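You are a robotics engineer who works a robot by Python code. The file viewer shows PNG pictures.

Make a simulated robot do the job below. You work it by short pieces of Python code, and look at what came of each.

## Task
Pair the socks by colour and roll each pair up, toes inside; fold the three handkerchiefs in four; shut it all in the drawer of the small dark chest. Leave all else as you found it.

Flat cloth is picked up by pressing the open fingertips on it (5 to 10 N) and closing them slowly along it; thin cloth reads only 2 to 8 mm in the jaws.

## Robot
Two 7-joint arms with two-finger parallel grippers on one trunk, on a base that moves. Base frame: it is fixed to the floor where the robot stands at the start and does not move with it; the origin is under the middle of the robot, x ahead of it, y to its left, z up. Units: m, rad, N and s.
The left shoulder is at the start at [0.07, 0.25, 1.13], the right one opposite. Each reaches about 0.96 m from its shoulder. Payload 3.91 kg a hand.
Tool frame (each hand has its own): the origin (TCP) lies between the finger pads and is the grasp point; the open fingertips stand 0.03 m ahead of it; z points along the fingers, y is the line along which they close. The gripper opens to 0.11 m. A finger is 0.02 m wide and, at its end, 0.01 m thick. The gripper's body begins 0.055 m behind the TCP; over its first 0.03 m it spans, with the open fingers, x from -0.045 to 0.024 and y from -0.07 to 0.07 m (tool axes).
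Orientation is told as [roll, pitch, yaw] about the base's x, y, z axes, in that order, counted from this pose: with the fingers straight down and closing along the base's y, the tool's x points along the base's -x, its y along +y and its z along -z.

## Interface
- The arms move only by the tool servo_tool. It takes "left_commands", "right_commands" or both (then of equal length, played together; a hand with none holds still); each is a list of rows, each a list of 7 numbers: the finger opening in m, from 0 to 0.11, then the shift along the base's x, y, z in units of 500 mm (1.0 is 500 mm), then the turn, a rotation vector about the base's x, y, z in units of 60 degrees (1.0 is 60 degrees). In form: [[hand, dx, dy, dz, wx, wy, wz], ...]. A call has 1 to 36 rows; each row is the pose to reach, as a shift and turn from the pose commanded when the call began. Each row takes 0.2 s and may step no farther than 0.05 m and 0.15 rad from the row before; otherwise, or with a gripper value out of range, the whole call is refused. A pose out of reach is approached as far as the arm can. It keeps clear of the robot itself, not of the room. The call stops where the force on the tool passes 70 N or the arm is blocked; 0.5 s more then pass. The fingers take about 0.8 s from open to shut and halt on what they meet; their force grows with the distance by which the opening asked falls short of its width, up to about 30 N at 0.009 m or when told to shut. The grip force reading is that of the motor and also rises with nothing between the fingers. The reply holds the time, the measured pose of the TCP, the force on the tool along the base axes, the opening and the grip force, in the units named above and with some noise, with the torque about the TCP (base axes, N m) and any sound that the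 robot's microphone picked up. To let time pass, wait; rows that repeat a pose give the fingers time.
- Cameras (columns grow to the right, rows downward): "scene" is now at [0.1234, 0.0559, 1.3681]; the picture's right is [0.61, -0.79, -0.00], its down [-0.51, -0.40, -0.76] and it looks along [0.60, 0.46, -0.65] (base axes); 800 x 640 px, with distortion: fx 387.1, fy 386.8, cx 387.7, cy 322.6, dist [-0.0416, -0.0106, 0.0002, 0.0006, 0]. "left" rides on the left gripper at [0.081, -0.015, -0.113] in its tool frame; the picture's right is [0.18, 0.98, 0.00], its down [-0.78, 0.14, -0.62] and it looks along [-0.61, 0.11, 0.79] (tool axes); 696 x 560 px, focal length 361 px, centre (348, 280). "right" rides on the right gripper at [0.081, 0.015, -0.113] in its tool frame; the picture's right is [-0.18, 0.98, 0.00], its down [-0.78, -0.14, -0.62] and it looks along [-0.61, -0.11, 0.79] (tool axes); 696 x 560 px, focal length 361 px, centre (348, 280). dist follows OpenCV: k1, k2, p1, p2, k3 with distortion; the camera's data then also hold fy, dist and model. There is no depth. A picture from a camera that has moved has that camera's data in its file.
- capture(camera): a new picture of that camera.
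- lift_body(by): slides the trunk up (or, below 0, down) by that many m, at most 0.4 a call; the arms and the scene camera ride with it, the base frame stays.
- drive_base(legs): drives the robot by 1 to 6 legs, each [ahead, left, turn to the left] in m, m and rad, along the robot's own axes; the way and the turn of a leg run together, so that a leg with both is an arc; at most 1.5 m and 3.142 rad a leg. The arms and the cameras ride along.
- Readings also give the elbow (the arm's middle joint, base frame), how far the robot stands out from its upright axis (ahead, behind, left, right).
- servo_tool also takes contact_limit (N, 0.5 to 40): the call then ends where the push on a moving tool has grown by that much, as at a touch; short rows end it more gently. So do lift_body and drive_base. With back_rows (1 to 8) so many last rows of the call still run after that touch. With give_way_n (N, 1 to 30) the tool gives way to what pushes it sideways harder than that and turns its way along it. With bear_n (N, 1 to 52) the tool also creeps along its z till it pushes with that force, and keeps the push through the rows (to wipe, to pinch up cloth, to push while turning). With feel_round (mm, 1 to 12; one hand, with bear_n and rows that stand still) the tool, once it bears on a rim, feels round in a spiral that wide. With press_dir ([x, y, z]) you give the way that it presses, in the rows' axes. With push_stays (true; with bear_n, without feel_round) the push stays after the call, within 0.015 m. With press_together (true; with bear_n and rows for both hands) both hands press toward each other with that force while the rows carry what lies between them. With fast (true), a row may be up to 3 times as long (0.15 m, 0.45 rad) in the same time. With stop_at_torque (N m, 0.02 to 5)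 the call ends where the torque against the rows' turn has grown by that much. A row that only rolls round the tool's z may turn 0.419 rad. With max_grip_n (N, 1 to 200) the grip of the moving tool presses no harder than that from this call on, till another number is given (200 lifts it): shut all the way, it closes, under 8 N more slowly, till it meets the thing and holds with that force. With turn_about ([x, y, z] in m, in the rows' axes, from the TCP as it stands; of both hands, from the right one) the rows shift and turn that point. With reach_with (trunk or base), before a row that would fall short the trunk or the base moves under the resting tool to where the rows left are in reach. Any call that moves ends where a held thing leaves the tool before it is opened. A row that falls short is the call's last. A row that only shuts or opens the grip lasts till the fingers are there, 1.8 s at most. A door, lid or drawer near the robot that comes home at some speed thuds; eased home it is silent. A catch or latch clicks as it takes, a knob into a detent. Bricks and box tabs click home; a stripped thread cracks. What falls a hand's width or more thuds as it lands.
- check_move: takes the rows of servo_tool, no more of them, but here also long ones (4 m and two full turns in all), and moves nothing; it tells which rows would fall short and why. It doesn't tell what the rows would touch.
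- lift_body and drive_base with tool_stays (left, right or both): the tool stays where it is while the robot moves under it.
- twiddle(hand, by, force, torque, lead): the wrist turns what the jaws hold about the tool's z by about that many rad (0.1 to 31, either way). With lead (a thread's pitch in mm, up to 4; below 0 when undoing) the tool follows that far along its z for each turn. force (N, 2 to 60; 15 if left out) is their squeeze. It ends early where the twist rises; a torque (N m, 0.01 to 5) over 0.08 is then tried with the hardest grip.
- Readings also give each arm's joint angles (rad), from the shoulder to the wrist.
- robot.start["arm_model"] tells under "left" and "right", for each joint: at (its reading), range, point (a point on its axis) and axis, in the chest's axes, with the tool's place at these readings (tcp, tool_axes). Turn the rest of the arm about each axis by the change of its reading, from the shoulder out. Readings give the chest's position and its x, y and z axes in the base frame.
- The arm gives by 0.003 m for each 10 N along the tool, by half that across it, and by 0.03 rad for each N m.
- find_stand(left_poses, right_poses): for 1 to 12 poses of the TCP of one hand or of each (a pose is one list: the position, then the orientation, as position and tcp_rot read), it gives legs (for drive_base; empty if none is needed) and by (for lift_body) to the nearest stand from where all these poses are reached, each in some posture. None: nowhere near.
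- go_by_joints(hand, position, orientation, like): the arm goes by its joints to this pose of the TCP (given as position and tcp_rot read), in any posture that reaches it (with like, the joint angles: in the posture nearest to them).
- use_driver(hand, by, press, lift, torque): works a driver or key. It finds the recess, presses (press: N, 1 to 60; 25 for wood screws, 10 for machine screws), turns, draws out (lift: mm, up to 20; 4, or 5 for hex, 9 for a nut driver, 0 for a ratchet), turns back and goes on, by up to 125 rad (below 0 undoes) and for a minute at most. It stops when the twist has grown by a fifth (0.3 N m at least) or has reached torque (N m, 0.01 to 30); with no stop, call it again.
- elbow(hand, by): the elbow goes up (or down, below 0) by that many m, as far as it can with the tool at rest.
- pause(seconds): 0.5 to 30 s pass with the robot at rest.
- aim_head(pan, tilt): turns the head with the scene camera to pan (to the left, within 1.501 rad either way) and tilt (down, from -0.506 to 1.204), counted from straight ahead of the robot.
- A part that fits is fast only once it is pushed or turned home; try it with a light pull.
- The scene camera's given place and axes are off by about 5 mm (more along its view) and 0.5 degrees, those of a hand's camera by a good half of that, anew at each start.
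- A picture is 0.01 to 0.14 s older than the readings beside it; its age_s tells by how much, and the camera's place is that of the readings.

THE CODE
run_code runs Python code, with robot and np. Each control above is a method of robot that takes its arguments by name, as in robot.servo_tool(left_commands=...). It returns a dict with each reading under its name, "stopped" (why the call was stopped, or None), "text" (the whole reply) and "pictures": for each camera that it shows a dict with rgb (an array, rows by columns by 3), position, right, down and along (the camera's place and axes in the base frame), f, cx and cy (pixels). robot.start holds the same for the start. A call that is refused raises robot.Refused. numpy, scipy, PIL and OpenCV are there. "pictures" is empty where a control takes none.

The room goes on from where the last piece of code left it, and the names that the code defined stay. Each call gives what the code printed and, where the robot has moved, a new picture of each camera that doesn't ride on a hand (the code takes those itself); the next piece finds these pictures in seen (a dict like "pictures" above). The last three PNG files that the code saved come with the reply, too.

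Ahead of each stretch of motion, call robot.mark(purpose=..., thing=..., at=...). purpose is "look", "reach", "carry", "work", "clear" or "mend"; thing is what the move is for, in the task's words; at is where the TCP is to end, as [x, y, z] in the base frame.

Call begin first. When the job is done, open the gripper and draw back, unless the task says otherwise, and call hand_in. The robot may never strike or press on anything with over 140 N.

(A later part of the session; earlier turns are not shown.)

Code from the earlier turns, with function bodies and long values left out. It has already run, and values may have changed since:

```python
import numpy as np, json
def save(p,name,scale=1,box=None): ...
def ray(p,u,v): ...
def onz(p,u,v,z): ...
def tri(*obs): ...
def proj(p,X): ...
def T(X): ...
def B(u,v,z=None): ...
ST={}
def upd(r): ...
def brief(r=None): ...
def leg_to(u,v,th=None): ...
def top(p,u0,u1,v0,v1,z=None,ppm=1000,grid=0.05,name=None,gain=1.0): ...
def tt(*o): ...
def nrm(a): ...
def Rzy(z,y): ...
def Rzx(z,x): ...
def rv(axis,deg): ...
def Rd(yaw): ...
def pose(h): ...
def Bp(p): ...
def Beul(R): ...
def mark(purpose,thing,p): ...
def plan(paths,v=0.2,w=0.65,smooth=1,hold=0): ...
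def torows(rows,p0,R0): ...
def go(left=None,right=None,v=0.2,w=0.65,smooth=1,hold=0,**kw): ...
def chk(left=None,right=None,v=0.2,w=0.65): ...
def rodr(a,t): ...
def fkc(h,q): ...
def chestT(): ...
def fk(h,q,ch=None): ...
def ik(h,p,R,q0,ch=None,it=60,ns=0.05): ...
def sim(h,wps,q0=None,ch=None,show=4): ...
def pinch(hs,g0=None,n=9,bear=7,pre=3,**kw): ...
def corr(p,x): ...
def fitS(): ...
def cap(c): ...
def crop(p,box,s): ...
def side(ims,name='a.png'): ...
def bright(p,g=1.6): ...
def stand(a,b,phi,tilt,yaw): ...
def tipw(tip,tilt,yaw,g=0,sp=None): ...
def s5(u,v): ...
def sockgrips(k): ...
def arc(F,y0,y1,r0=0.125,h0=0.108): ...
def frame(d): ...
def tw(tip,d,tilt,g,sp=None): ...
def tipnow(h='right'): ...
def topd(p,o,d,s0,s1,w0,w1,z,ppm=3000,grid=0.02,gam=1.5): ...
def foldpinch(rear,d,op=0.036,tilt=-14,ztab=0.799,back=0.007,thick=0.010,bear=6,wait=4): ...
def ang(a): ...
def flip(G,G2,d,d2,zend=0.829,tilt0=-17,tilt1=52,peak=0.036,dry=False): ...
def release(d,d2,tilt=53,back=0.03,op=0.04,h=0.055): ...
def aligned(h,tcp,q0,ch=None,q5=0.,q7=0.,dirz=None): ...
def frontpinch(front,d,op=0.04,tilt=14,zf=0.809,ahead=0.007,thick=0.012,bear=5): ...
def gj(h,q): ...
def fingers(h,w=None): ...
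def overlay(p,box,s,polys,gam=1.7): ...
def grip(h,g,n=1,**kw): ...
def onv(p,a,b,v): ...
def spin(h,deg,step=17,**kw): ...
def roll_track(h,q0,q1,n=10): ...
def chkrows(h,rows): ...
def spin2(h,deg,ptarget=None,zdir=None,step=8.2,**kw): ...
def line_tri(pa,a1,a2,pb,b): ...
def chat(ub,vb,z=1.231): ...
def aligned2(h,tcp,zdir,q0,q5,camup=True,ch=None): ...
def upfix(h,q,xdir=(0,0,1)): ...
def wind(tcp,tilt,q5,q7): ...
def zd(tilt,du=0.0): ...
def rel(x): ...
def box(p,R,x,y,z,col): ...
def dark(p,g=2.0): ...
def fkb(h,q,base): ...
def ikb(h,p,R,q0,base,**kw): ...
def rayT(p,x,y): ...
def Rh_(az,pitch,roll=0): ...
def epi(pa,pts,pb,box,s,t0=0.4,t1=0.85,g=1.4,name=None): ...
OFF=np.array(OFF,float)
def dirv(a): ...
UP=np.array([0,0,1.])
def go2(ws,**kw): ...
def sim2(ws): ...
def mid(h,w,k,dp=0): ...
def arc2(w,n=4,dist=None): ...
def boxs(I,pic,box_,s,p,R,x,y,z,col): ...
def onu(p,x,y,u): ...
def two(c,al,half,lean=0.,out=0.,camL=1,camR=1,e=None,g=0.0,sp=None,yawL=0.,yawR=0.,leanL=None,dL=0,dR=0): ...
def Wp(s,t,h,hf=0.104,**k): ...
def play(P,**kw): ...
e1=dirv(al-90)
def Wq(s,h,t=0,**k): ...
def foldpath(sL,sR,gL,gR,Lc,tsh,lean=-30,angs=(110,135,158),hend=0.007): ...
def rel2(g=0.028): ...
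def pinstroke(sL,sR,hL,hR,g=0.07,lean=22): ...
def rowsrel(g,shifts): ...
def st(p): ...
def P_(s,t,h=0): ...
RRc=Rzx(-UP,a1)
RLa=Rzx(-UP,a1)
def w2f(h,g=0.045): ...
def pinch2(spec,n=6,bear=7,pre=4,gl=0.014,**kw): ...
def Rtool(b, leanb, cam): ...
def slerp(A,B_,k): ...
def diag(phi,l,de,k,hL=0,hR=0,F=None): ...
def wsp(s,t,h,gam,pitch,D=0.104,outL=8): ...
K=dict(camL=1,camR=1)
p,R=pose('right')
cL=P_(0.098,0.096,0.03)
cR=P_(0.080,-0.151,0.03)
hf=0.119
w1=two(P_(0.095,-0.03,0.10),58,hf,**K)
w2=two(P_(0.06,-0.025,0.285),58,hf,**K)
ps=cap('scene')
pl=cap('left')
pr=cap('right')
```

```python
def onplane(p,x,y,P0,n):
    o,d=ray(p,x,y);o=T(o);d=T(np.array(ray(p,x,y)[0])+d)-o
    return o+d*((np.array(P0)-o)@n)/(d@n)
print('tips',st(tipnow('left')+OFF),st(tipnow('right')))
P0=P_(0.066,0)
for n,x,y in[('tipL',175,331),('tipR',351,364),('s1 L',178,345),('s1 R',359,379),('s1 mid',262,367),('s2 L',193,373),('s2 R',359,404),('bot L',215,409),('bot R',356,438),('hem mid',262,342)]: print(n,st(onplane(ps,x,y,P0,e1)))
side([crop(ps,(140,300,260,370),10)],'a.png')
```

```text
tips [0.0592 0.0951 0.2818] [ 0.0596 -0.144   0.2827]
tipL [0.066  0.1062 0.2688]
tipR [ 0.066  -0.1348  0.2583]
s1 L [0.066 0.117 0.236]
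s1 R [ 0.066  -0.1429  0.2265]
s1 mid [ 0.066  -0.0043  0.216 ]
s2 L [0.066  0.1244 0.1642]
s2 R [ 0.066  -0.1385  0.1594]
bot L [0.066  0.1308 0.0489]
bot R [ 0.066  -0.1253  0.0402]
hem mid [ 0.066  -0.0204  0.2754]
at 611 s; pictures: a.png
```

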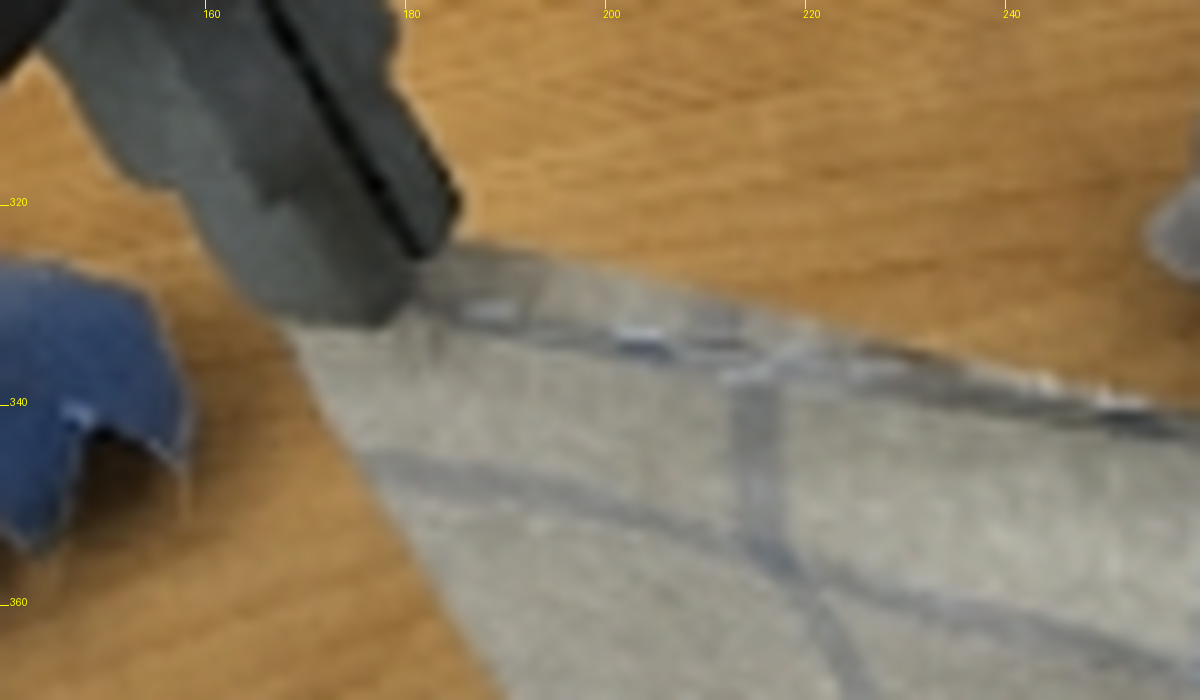

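```python
t0=-0.025
ws=[two(P_(s,t0,h),58,hf,**K) for s,h in[(0.025,0.258),(0.05,0.222),(0.10,0.17),(0.155,0.128),(0.195,0.108)]]
mark('work','white handkerchief',ws[-1]['right'][0])
r=go2(ws,v=0.12);brief()
ps=cap('scene');pl=cap('left');pr=cap('right');side([pl['rgb'],pr['rgb']],'b.png')
side([crop(ps,(190,300,420,480),5.5)],'a.png')
```

```text
t=615.0 stop=None base=[0.0374, 0.8489, 0.002] T=[-0.2339  0.8201] chestz=1.2323
 left: T=[0.4154 0.8493 0.934 ] rot=[0.003, 0.002, -1.774] F=[0.2, -0.4, 0.1] w=0.0015 g=30.0 q=[1.515, 0.808, -1.766, 1.717, 1.487, -1.34, -0.848] elb=[0.2857 1.1885 1.2121]
 right: T=[0.2789 0.6439 0.9358] rot=[-0.002, -0.002, -1.777] F=[0.5, 0.2, 0.3] w=0.0009 g=25.9 q=[1.766, 0.188, -2.087, 1.674, -1.412, 1.082, 0.03] elb=[0.0918 0.371  1.3   ]
at 615 s; pictures: scene, b.png, a.png
```

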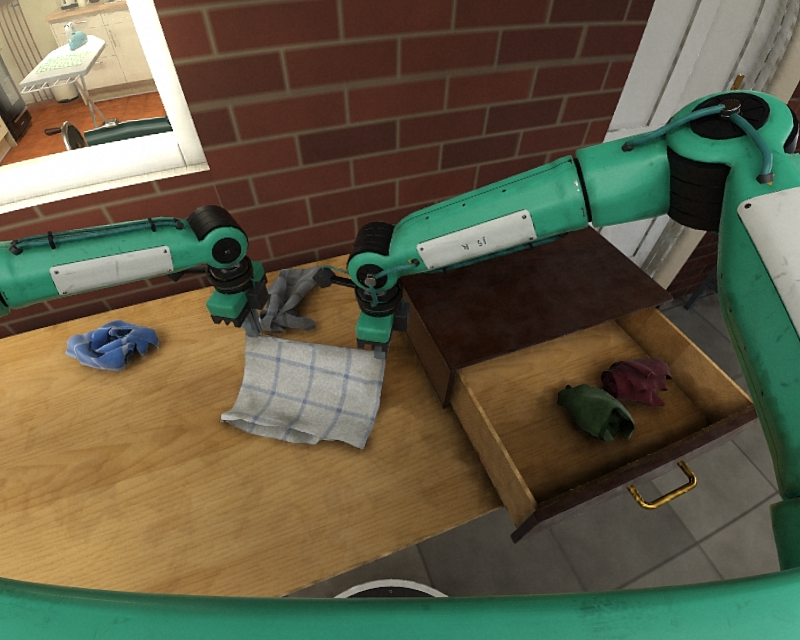

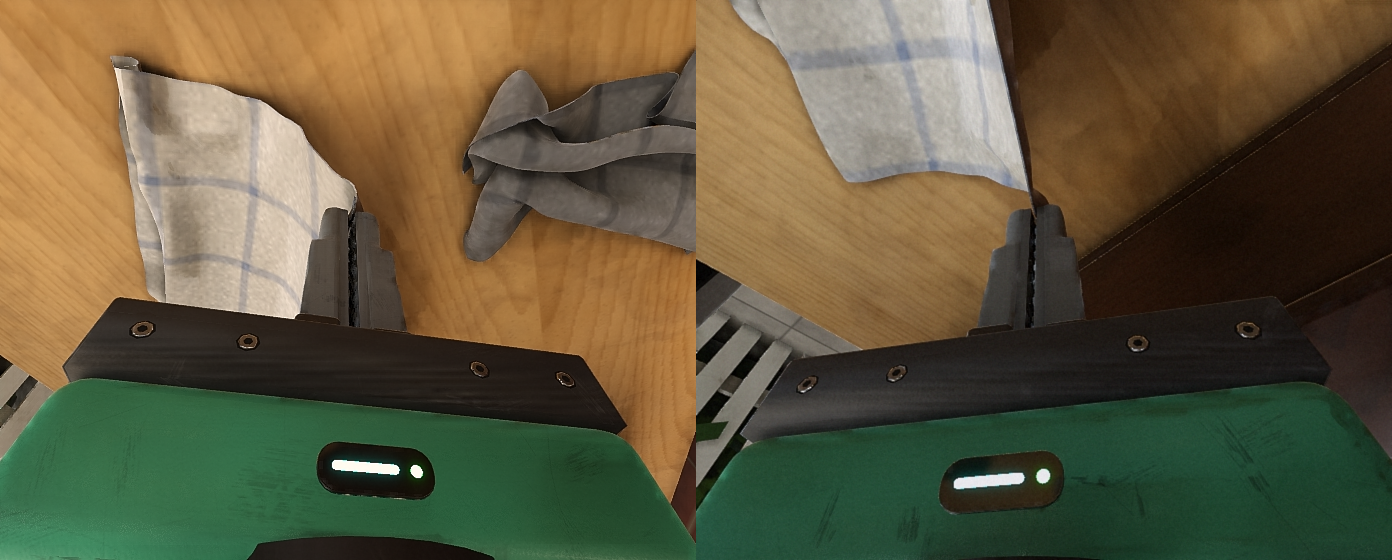

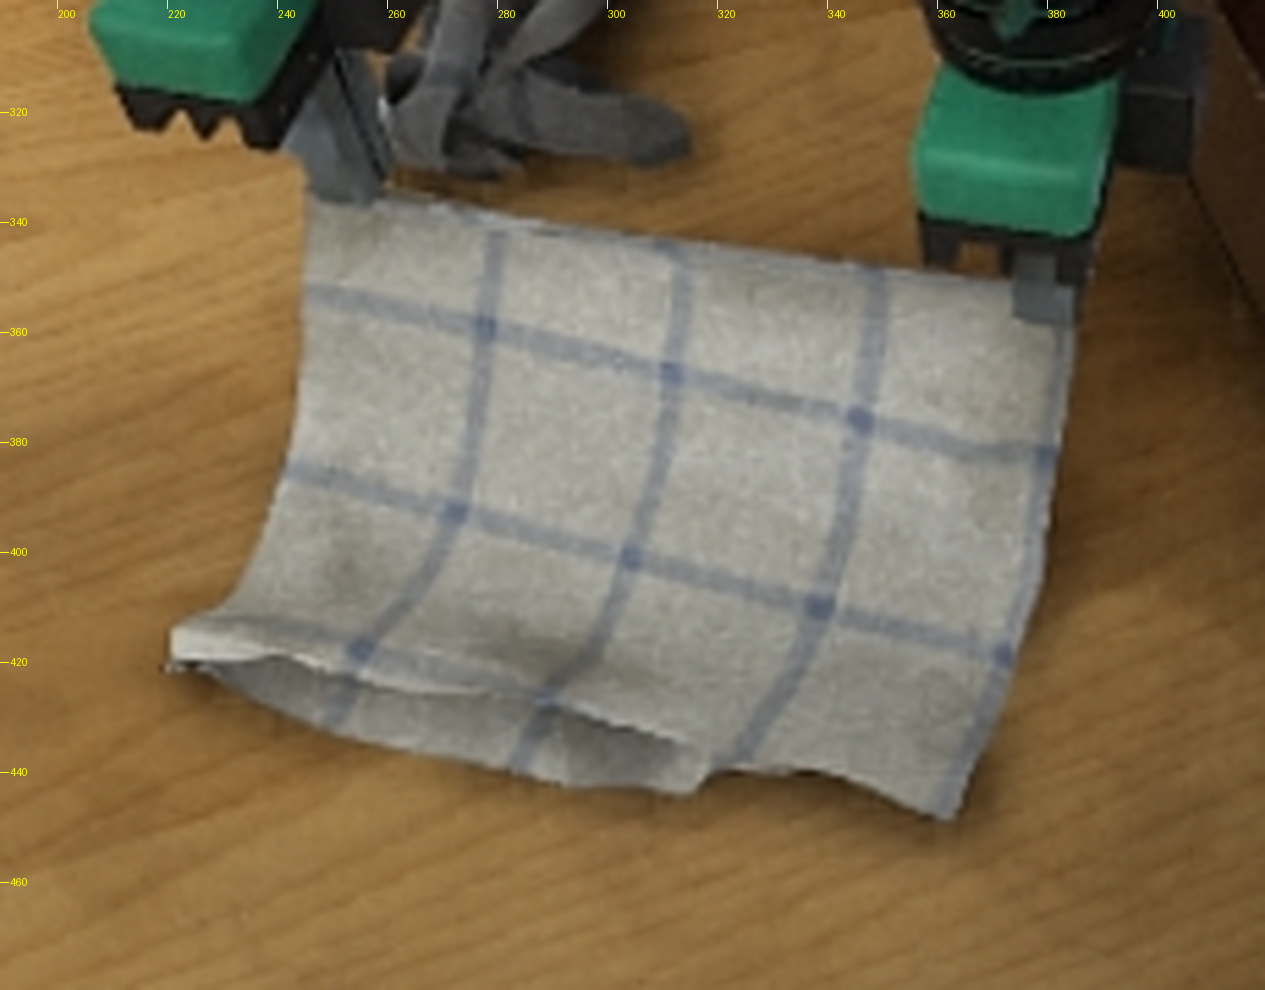

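```python
ws=[two(P_(s,t0,h),58,hf,**K) for s,h in[(0.225,0.2),(0.26,0.275)]]
sim2(ws)
mark('mend','white handkerchief',ws[-1]['right'][0])
r=go2(ws,v=0.14);brief()
ps=cap('scene');pl=cap('left');pr=cap('right');side([pl['rgb'],pr['rgb']],'b.png')
side([crop(ps,(190,200,420,400),5)],'a.png')
```

```text
left
   [0.441 0.833 1.026] q [ 1.62  0.77 -1.68  1.63  1.6  -1.49 -0.92] err 0.000 0.00 elb [0.29 1.17 1.24]
   [0.471 0.815 1.101] q [ 1.71  0.69 -1.64  1.49  1.68 -1.6  -0.98] err 0.000 0.00 elb [0.3  1.14 1.28]
right
   [0.305 0.629 1.028] q [ 1.82  0.24 -1.93  1.61 -1.33  1.27 -0.08] err 0.000 0.00 elb [0.08 0.35 1.32]
   [0.334 0.61  1.103] q [ 1.87  0.25 -1.83  1.49 -1.26  1.42 -0.19] err 0.000 0.00 elb [0.07 0.35 1.34]
t=617.4 stop=None base=[0.0374, 0.8489, 0.002] T=[-0.2339  0.8201] chestz=1.2316
 left: T=[0.471  0.8146 1.1013] rot=[0.0, 0.004, -1.777] F=[0.5, -0.6, -0.2] w=0.0015 g=29.7 q=[1.717, 0.693, -1.632, 1.501, 1.676, -1.611, -0.97] elb=[0.2986 1.1453 1.2779]
 right: T=[0.3345 0.61   1.103 ] rot=[-0.002, 0.0, -1.775] F=[-0.2, 0.0, -0.1] w=0.0009 g=25.9 q=[1.944, 0.239, -1.923, 1.508, -1.185, 1.349, -0.206] elb=[0.0648 0.3617 1.3689]
at 619 s; pictures: scene, b.png, a.png
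```

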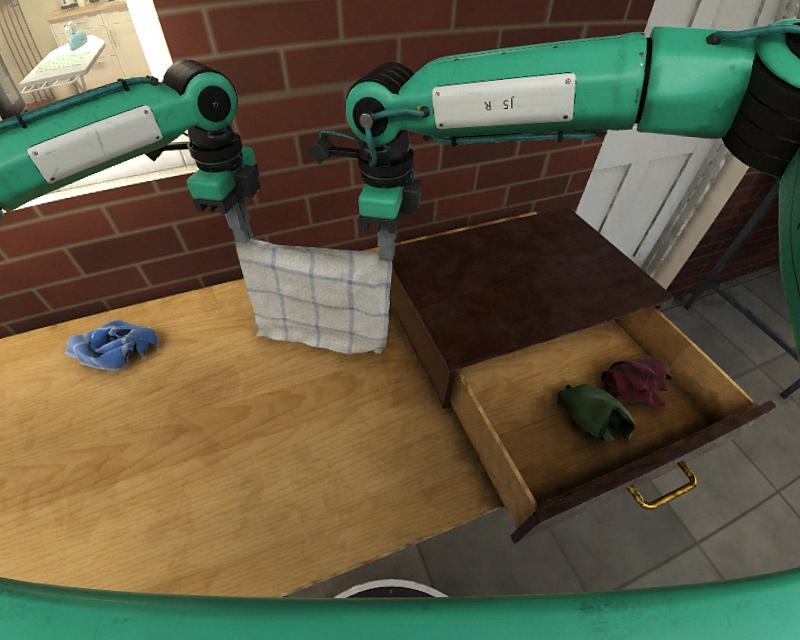

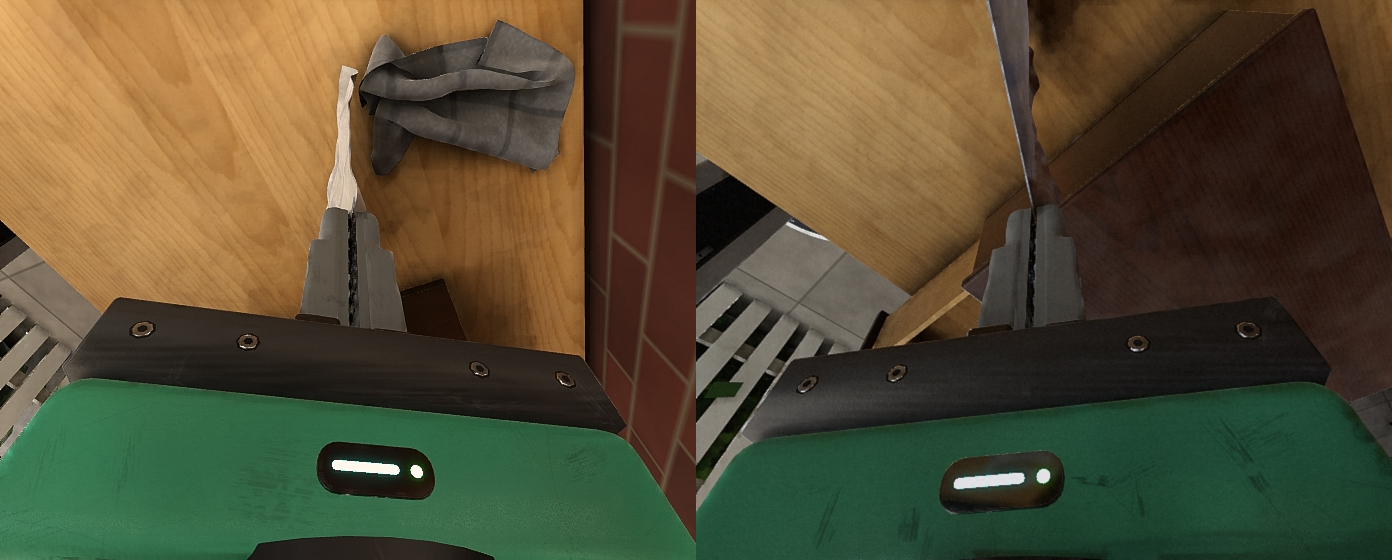

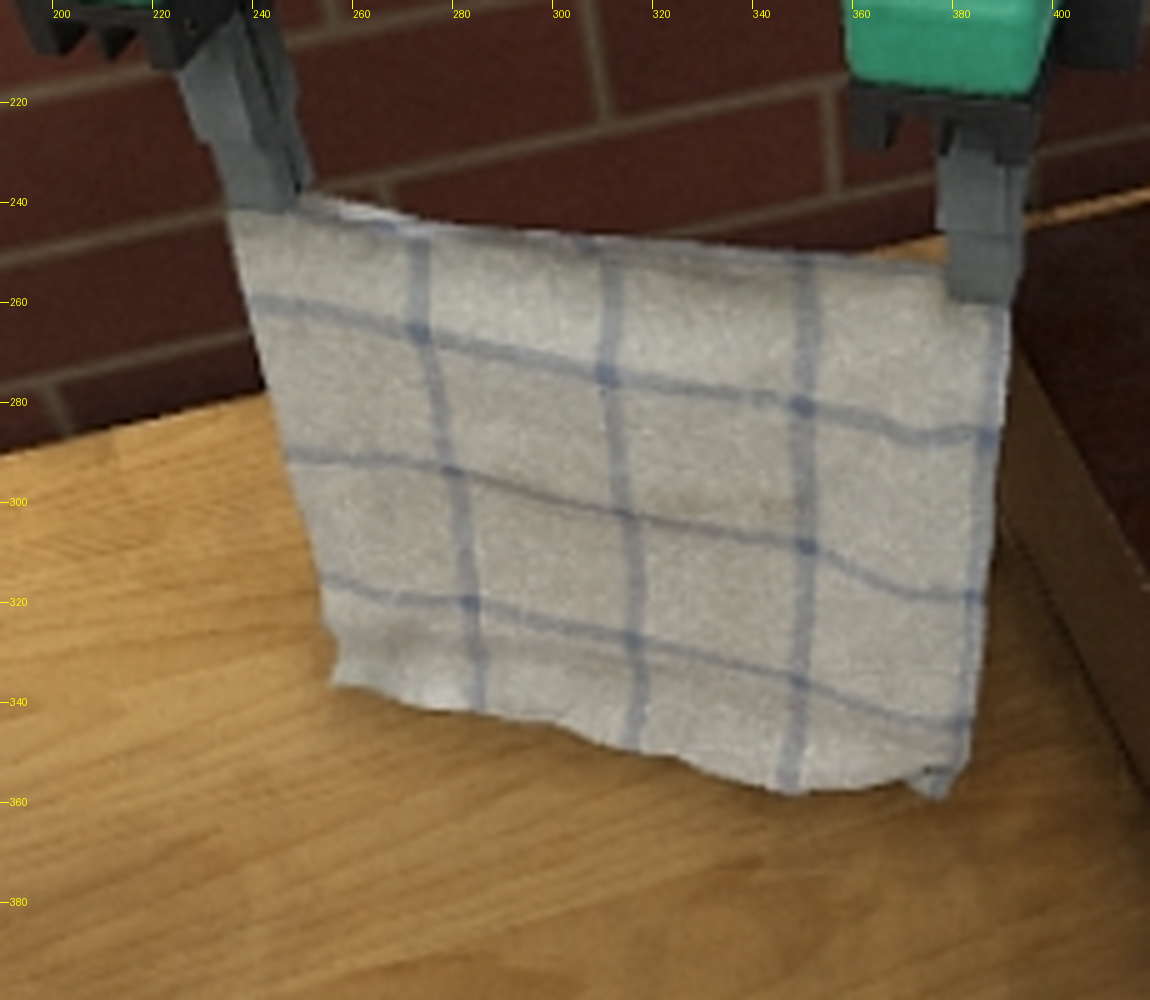

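```python
pgrey1=pl
ws=[two(P_(s,t0,h),58,hf,lean=ln,**K) for s,h,ln in[(0.257,0.247,0),(0.205,0.215,0),(0.14,0.152,-3),(0.078,0.09,-7),(0.028,0.045,-12),(-0.003,0.02,-15),(-0.024,0.011,-16)]]
sim2(ws[-2:])
mark('work','white handkerchief',ws[-1]['right'][0])
ws[-1]={h:ws[-1][h]+(0.07,) for h in ws[-1]}
r=go2(ws,v=0.17);brief()
ps=cap('scene');pl=cap('left');pr=cap('right');side([pl['rgb'],pr['rgb']],'b.png')
side([crop(ps,(170,330,420,520),5)],'a.png')
```

```text
left
   [0.241 0.958 0.845] q [ 1.14  1.23 -1.8   2.31  0.76 -1.09 -0.48] err 0.000 0.00 elb [0.18 1.33 1.16]
   [0.223 0.97  0.836] q [ 1.07  1.26 -1.79  2.34  0.67 -1.07 -0.44] err 0.000 0.00 elb [0.16 1.34 1.16]
right
   [0.105 0.754 0.847] q [ 1.52 -0.05 -2.13  2.05 -2.08  1.31  0.89] err 0.000 0.00 elb [0.13 0.46 1.2 ]
   [0.086 0.765 0.838] q [ 1.47 -0.09 -2.13  2.06 -2.12  1.37  0.95] err 0.000 0.00 elb [0.13 0.47 1.18]
t=623.3 stop=None base=[0.0374, 0.8489, 0.002] T=[-0.2339  0.8201] chestz=1.2308
 left: T=[0.223  0.9701 0.8366] rot=[0.274, -0.003, -1.775] F=[0.6, -0.6, -0.2] w=0.0015 g=29.9 q=[1.218, 1.248, -1.95, 2.353, 0.675, -1.051, -0.398] elb=[0.1724 1.3347 1.1741]
 right: T=[0.0857 0.765  0.8379] rot=[0.279, 0.007, -1.78] F=[-0.2, 0.0, -0.5] w=0.0009 g=26.3 q=[1.571, -0.147, -2.204, 2.075, -2.089, 1.258, 1.031] elb=[0.1404 0.4952 1.2188]
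at 623 s; pictures: scene, b.png, a.png
```

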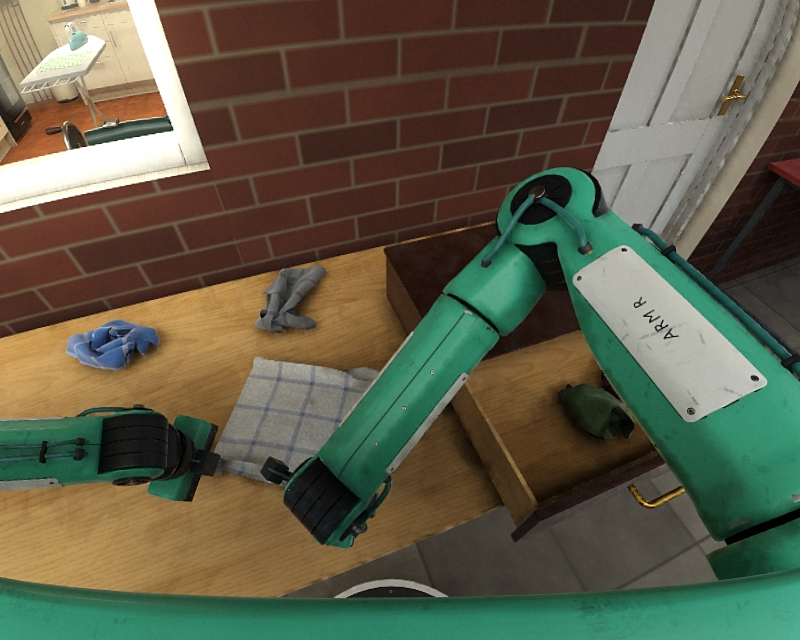

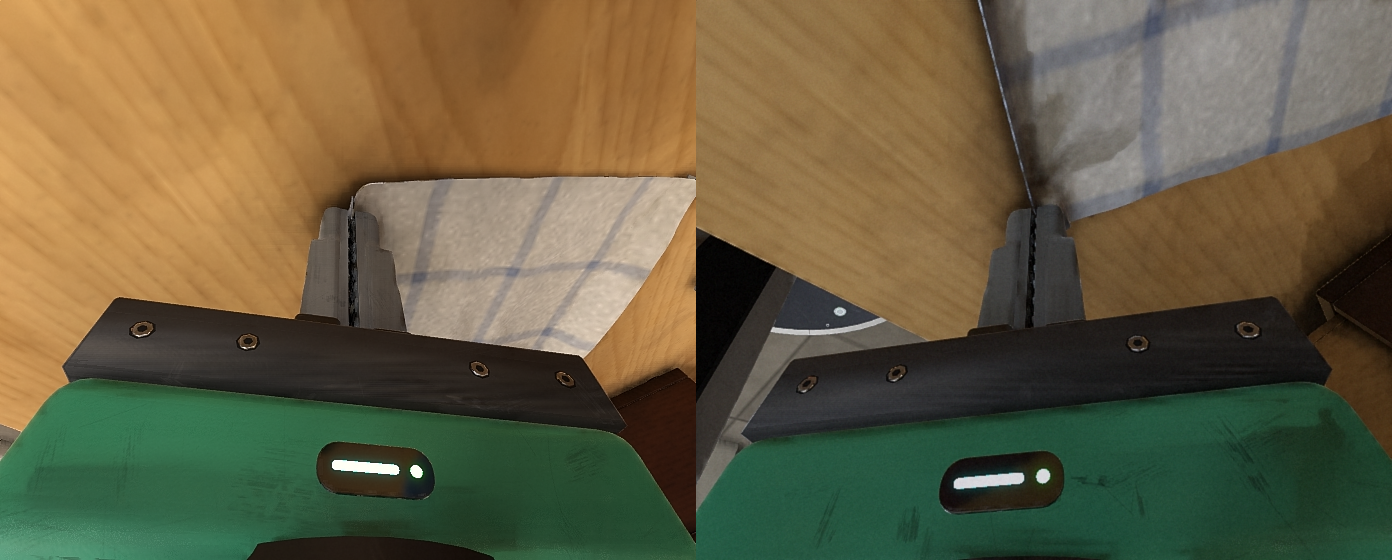

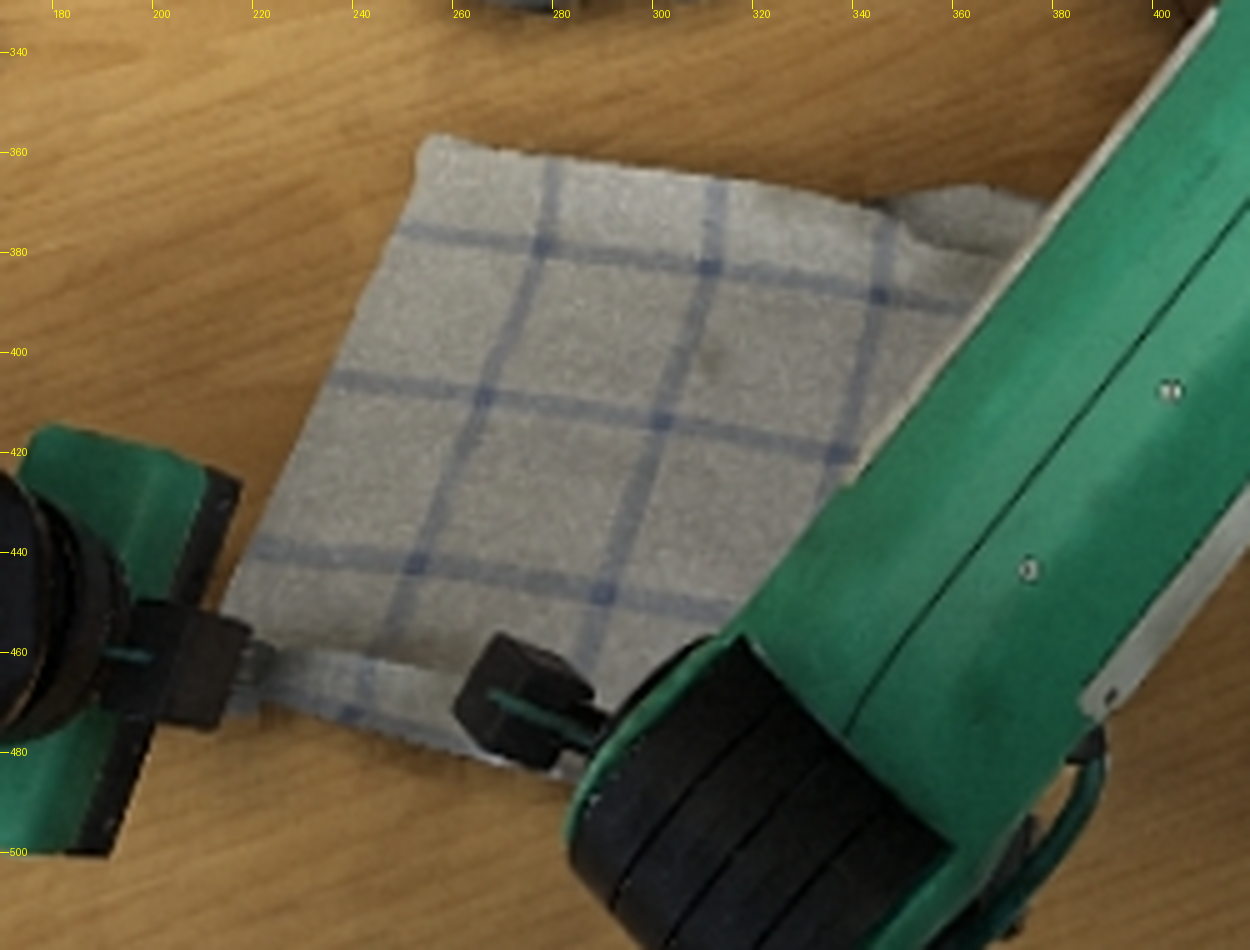

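```python
wh=two(P_(0.092,t0,0.045),58,0.119,g=0.04,**K)
mark('clear','white handkerchief',wh['right'][0])
ws=rel2(0.024);ws[2]={h:(ws[2][h][0]+0.012*e1-0.008*UP,)+ws[2][h][1:] for h in ws[2]}
r=go2(ws+[wh]);brief()
ps=cap('scene');pl=cap('left');pr=cap('right');side([pl['rgb'],pr['rgb']],'b.png')
side([top(ps,0.0,0.48,0.6,1.08,z=0.8,ppm=2000)],'a.png')
```

```text
t=625.9 stop=None base=[0.0374, 0.8489, 0.0] T=[-0.2339  0.8201] chestz=1.2314
 left: T=[0.3282 0.9035 0.8705] rot=[0.005, -0.001, -1.779] F=[0.6, 0.1, 0.0] w=0.0399 g=0.1 q=[1.415, 0.967, -1.85, 1.981, 1.309, -1.234, -0.707] elb=[0.2523 1.2453 1.1891]
 right: T=[0.1923 0.6985 0.8728] rot=[0.001, -0.002, -1.777] F=[0.2, -0.8, 0.1] w=0.0396 g=0.0 q=[1.641, 0.136, -2.1, 1.861, -1.663, 1.056, 0.367] elb=[0.1056 0.3883 1.2489]
at 626 s; pictures: scene, b.png, a.png
```

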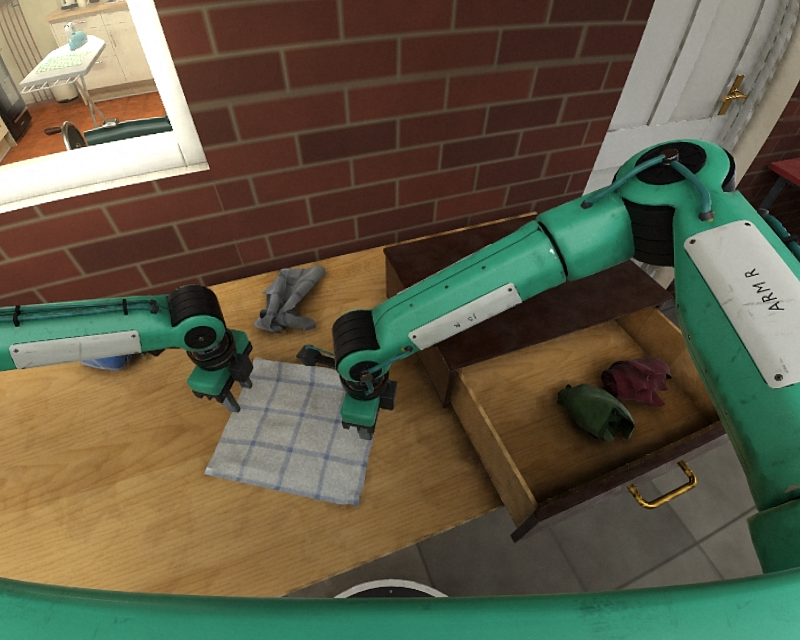

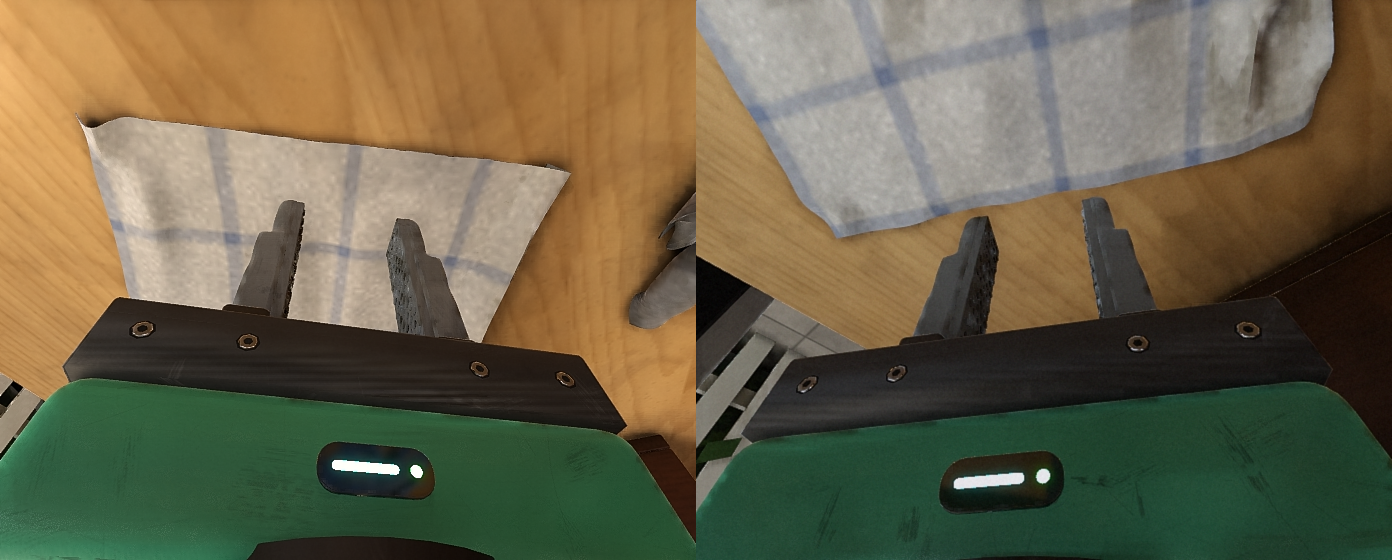

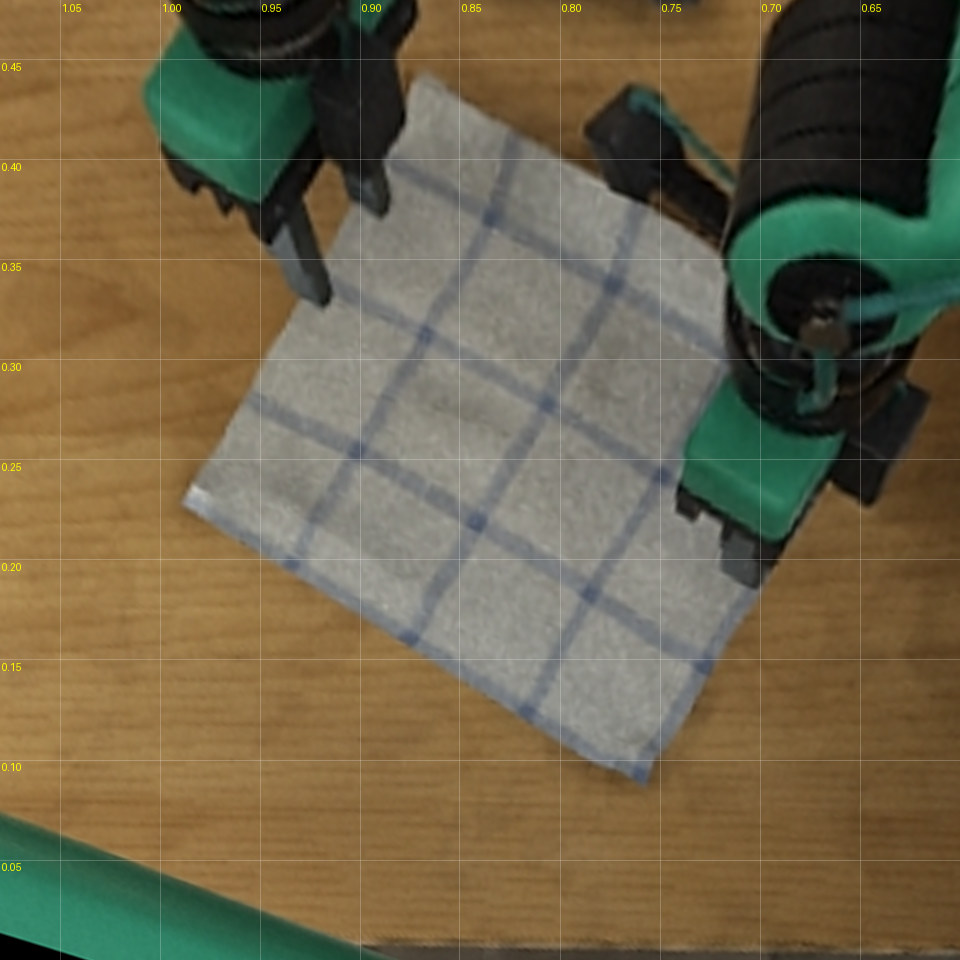

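```python
for x,y in[(78,115),(124,118),(216,128),(355,146),(484,159),(571,174)]: print('L',st(T(onz(pl,x,y,0.7995))))
for x,y in[(143,237),(242,215),(367,192),(497,165),(608,128)]: print('R',st(T(onz(pr,x,y,0.7995))))
```

```text
L [-0.0335  0.1172  0.0015]
L [-0.0123  0.1197  0.0015]
L [0.0307 0.1227 0.0015]
L [0.0988 0.126  0.0015]
L [0.1651 0.1311 0.0015]
L [0.2136 0.1317 0.0015]
R [-0.031  -0.1525  0.0015]
R [ 0.0326 -0.1492  0.0015]
R [ 0.1053 -0.1482  0.0015]
R [ 0.1747 -0.1456  0.0015]
R [ 0.2273 -0.1363  0.0015]
at 626 s; pictures: none, as the robot has not moved
```

```python
cL=P_(0.0945,0.112,0.03);cR=P_(0.101,-0.134,0.03)
mark('reach','white handkerchief',cR)
r=go(left=[(cL+0.016*UP,RLa,0.038,0.12),(cL+0.004*UP,RLa,0.038,0.05)],right=[(cR+0.016*UP,RRc,0.038),(cR+0.004*UP,RRc,0.038)],smooth=0)
r=pinch2({'left':[0,0,0],'right':[0,0,0]},n=5,bear=7,pre=3,max_grip_n=26);print(ST['left_width'],ST['left_gripper_force'],ST['right_width'],ST['right_gripper_force'])
pl=cap('left');pr=cap('right')
side([crop(pl,(200,100,520,320),2.5),crop(pr,(180,100,500,320),2.5)],'b.png')
print(st(tipnow('left')+OFF),st(tipnow('right')),np.linalg.norm(tipnow('left')+OFF-tipnow('right')))
```

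```text
0.0021 29.9 0.0018 29.9
[0.0871 0.1035 0.0034] [ 0.1    -0.1332  0.0013] 0.2370461453347318
at 631 s; pictures: scene, b.png
```

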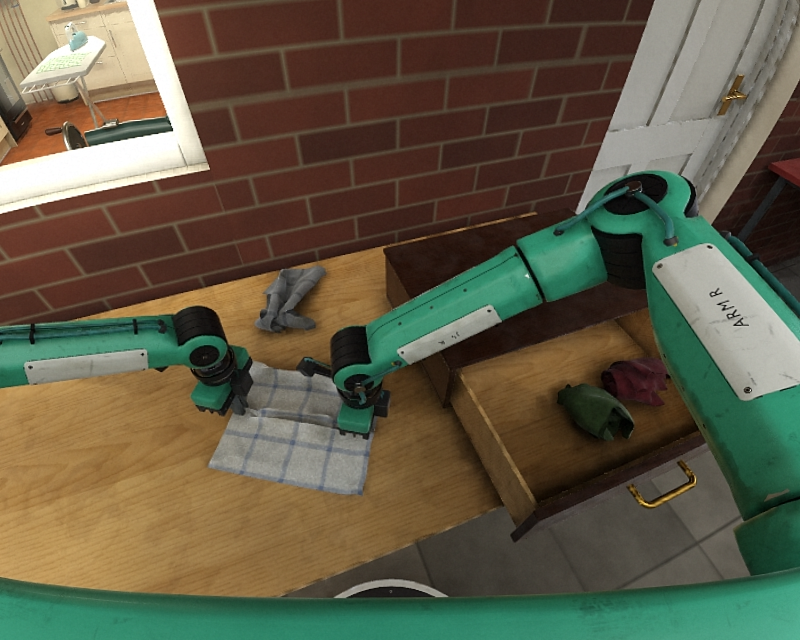

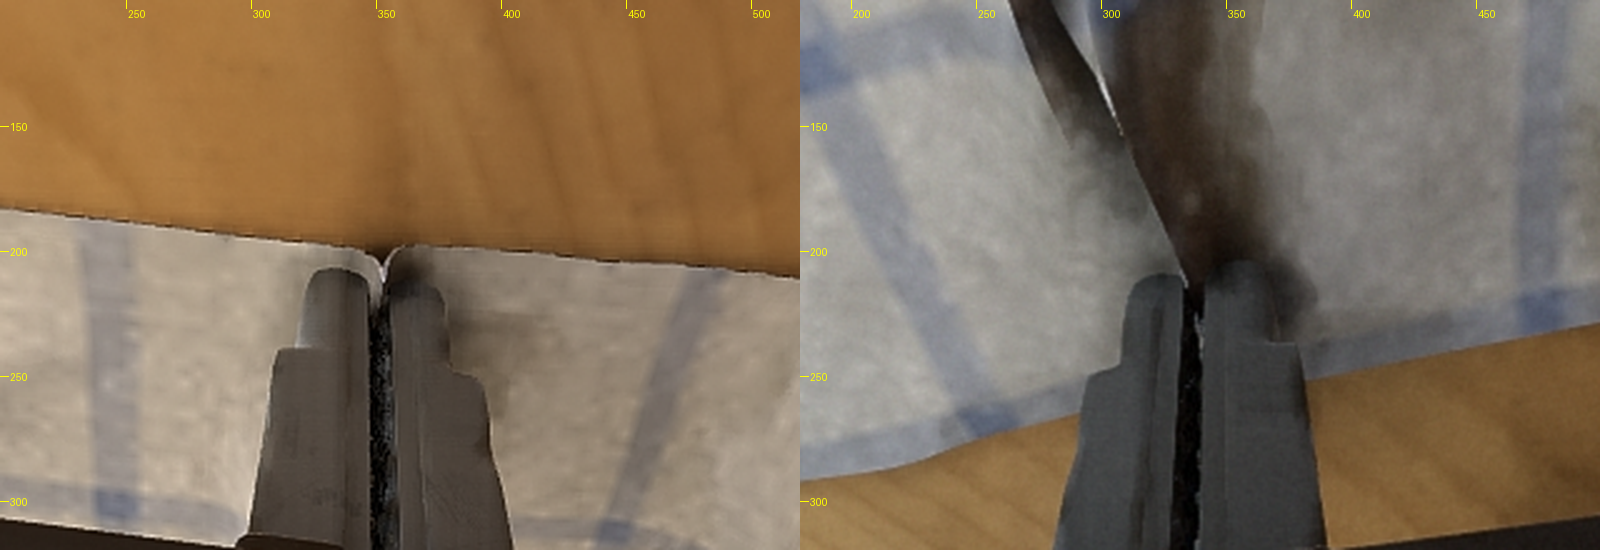

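```python
hf=0.1185
ws=[two(P_(0.094,-0.015,0.06),59,hf,**K),two(P_(0.09,-0.018,0.15),58,hf,**K)]
mark('work','white handkerchief',ws[-1]['right'][0])
r=go2(ws,v=0.12);brief()
ps=cap('scene');pl=cap('left');pr=cap('right');side([crop(pl,(250,40,450,260),3),crop(pr,(250,0,450,220),3)],'b.png')
side([crop(ps,(170,320,400,480),5)],'a.png')
```

```text
t=633.2 stop=None base=[0.0374, 0.8489, 0.002] T=[-0.2339  0.8201] chestz=1.2289
 left: T=[0.3303 0.9113 0.9735] rot=[-0.002, 0.003, -1.77] F=[0.7, -0.6, -0.1] w=0.0021 g=30.1 q=[1.564, 1.035, -1.742, 2.068, 1.477, -1.421, -0.728] elb=[0.2412 1.2666 1.224 ]
 right: T=[0.1938 0.7062 0.9757] rot=[0.003, 0.005, -1.78] F=[0.2, -0.3, -0.2] w=0.0018 g=29.6 q=[1.791, 0.178, -1.955, 1.936, -1.491, 1.171, 0.339] elb=[0.0915 0.3766 1.3081]
at 634 s; pictures: scene, b.png, a.png
```

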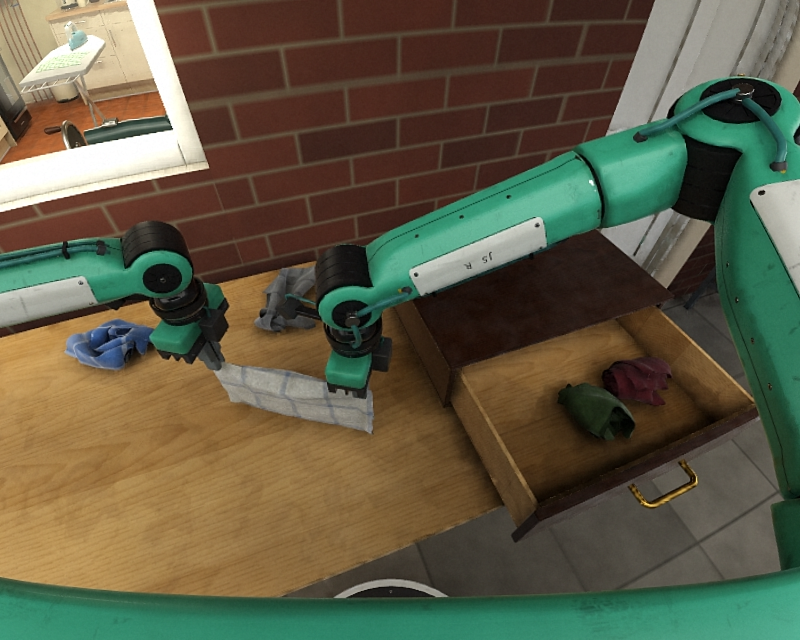

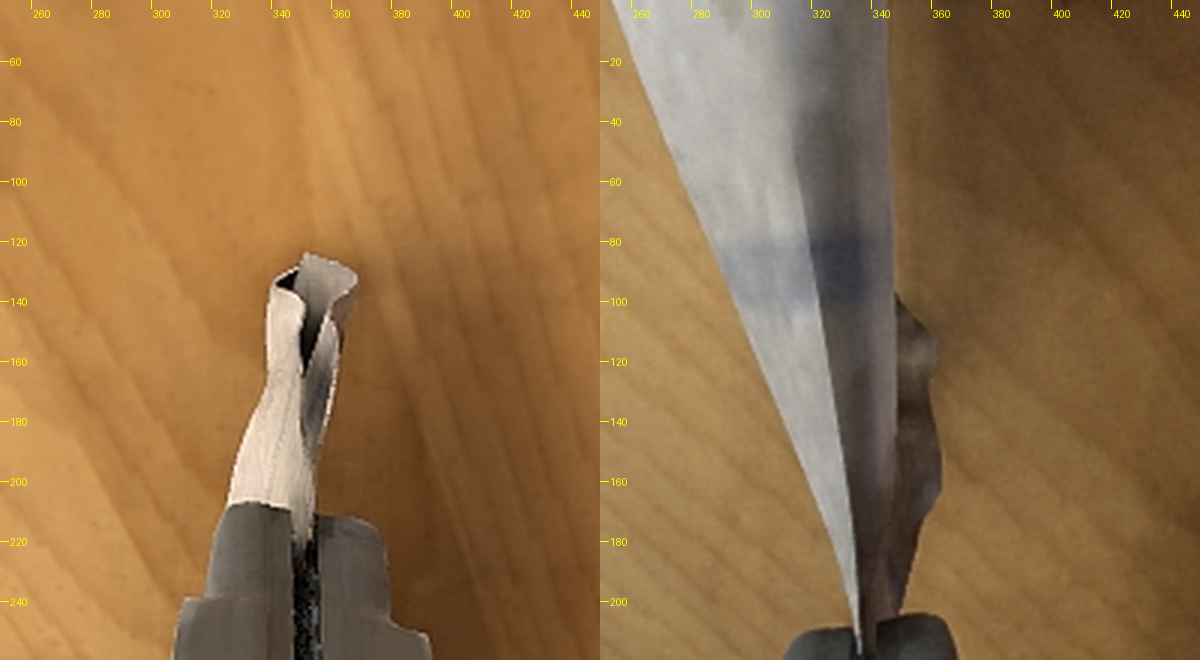

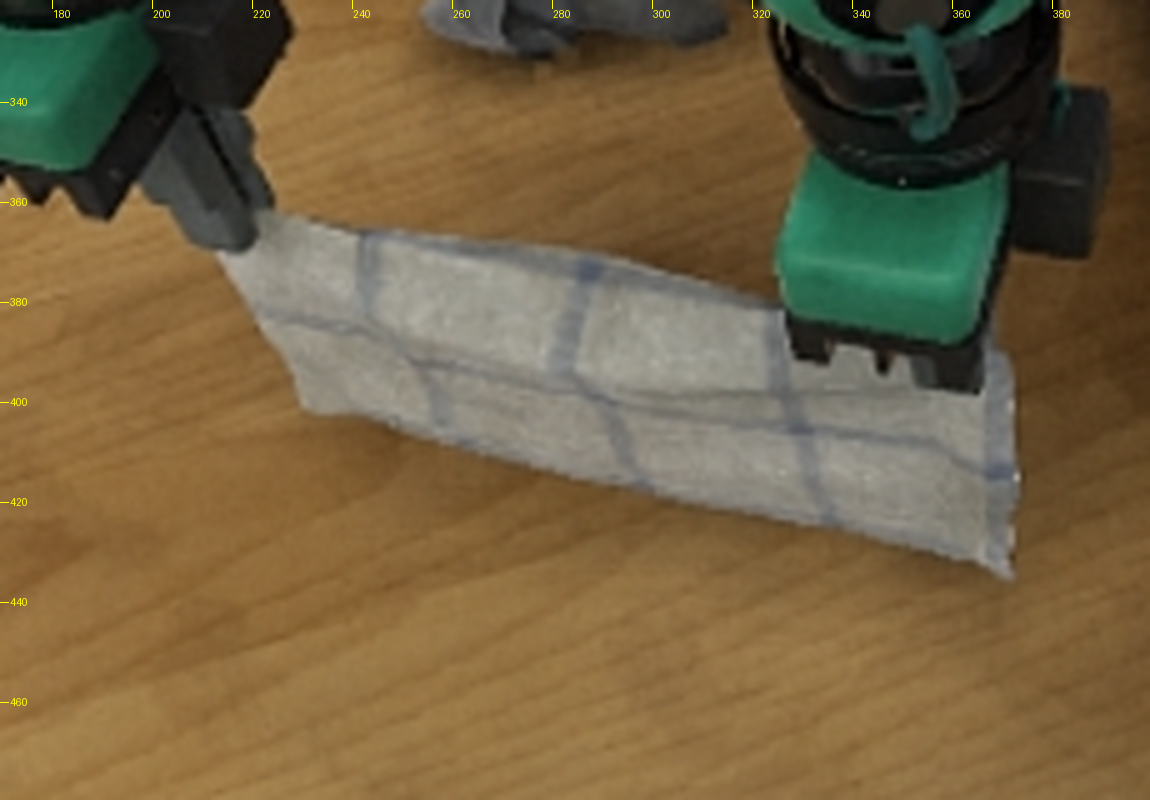

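```python
t0=-0.005
ws=[two(P_(s,t0,h),58,hf,lean=ln,**K) for s,h,ln in[(0.025,0.142,0),(0.025,0.126,0),(0.07,0.097,5),(0.11,0.06,11),(0.145,0.03,17),(0.17,0.016,20),(0.185,0.011,20)]]
mark('work','white handkerchief',ws[-1]['right'][0])
r=go2(ws,v=0.13);brief()
ps=cap('scene');pl=cap('left');pr=cap('right');side([pl['rgb'],pr['rgb']],'b.png')
side([crop(ps,(190,330,410,470),6)],'a.png')
```

```text
t=636.9 stop=None base=[0.0374, 0.8489, 0.002] T=[-0.2339  0.8201] chestz=1.2307
 left: T=[0.4264 0.8655 0.8354] rot=[-0.342, -0.005, -1.777] F=[0.5, 0.0, 0.1] w=0.0021 g=30.5 q=[1.37, 0.639, -1.817, 1.339, 1.662, -1.477, -1.082] elb=[0.3003 1.1267 1.1601]
 right: T=[0.2901 0.6621 0.8362] rot=[-0.348, -0.003, -1.773] F=[0.0, 0.0, 0.1] w=0.0018 g=30.6 q=[1.431, 0.141, -1.948, 1.306, -1.248, 1.236, -0.302] elb=[0.1015 0.3891 1.169 ]
at 637 s; pictures: scene, b.png, a.png
```

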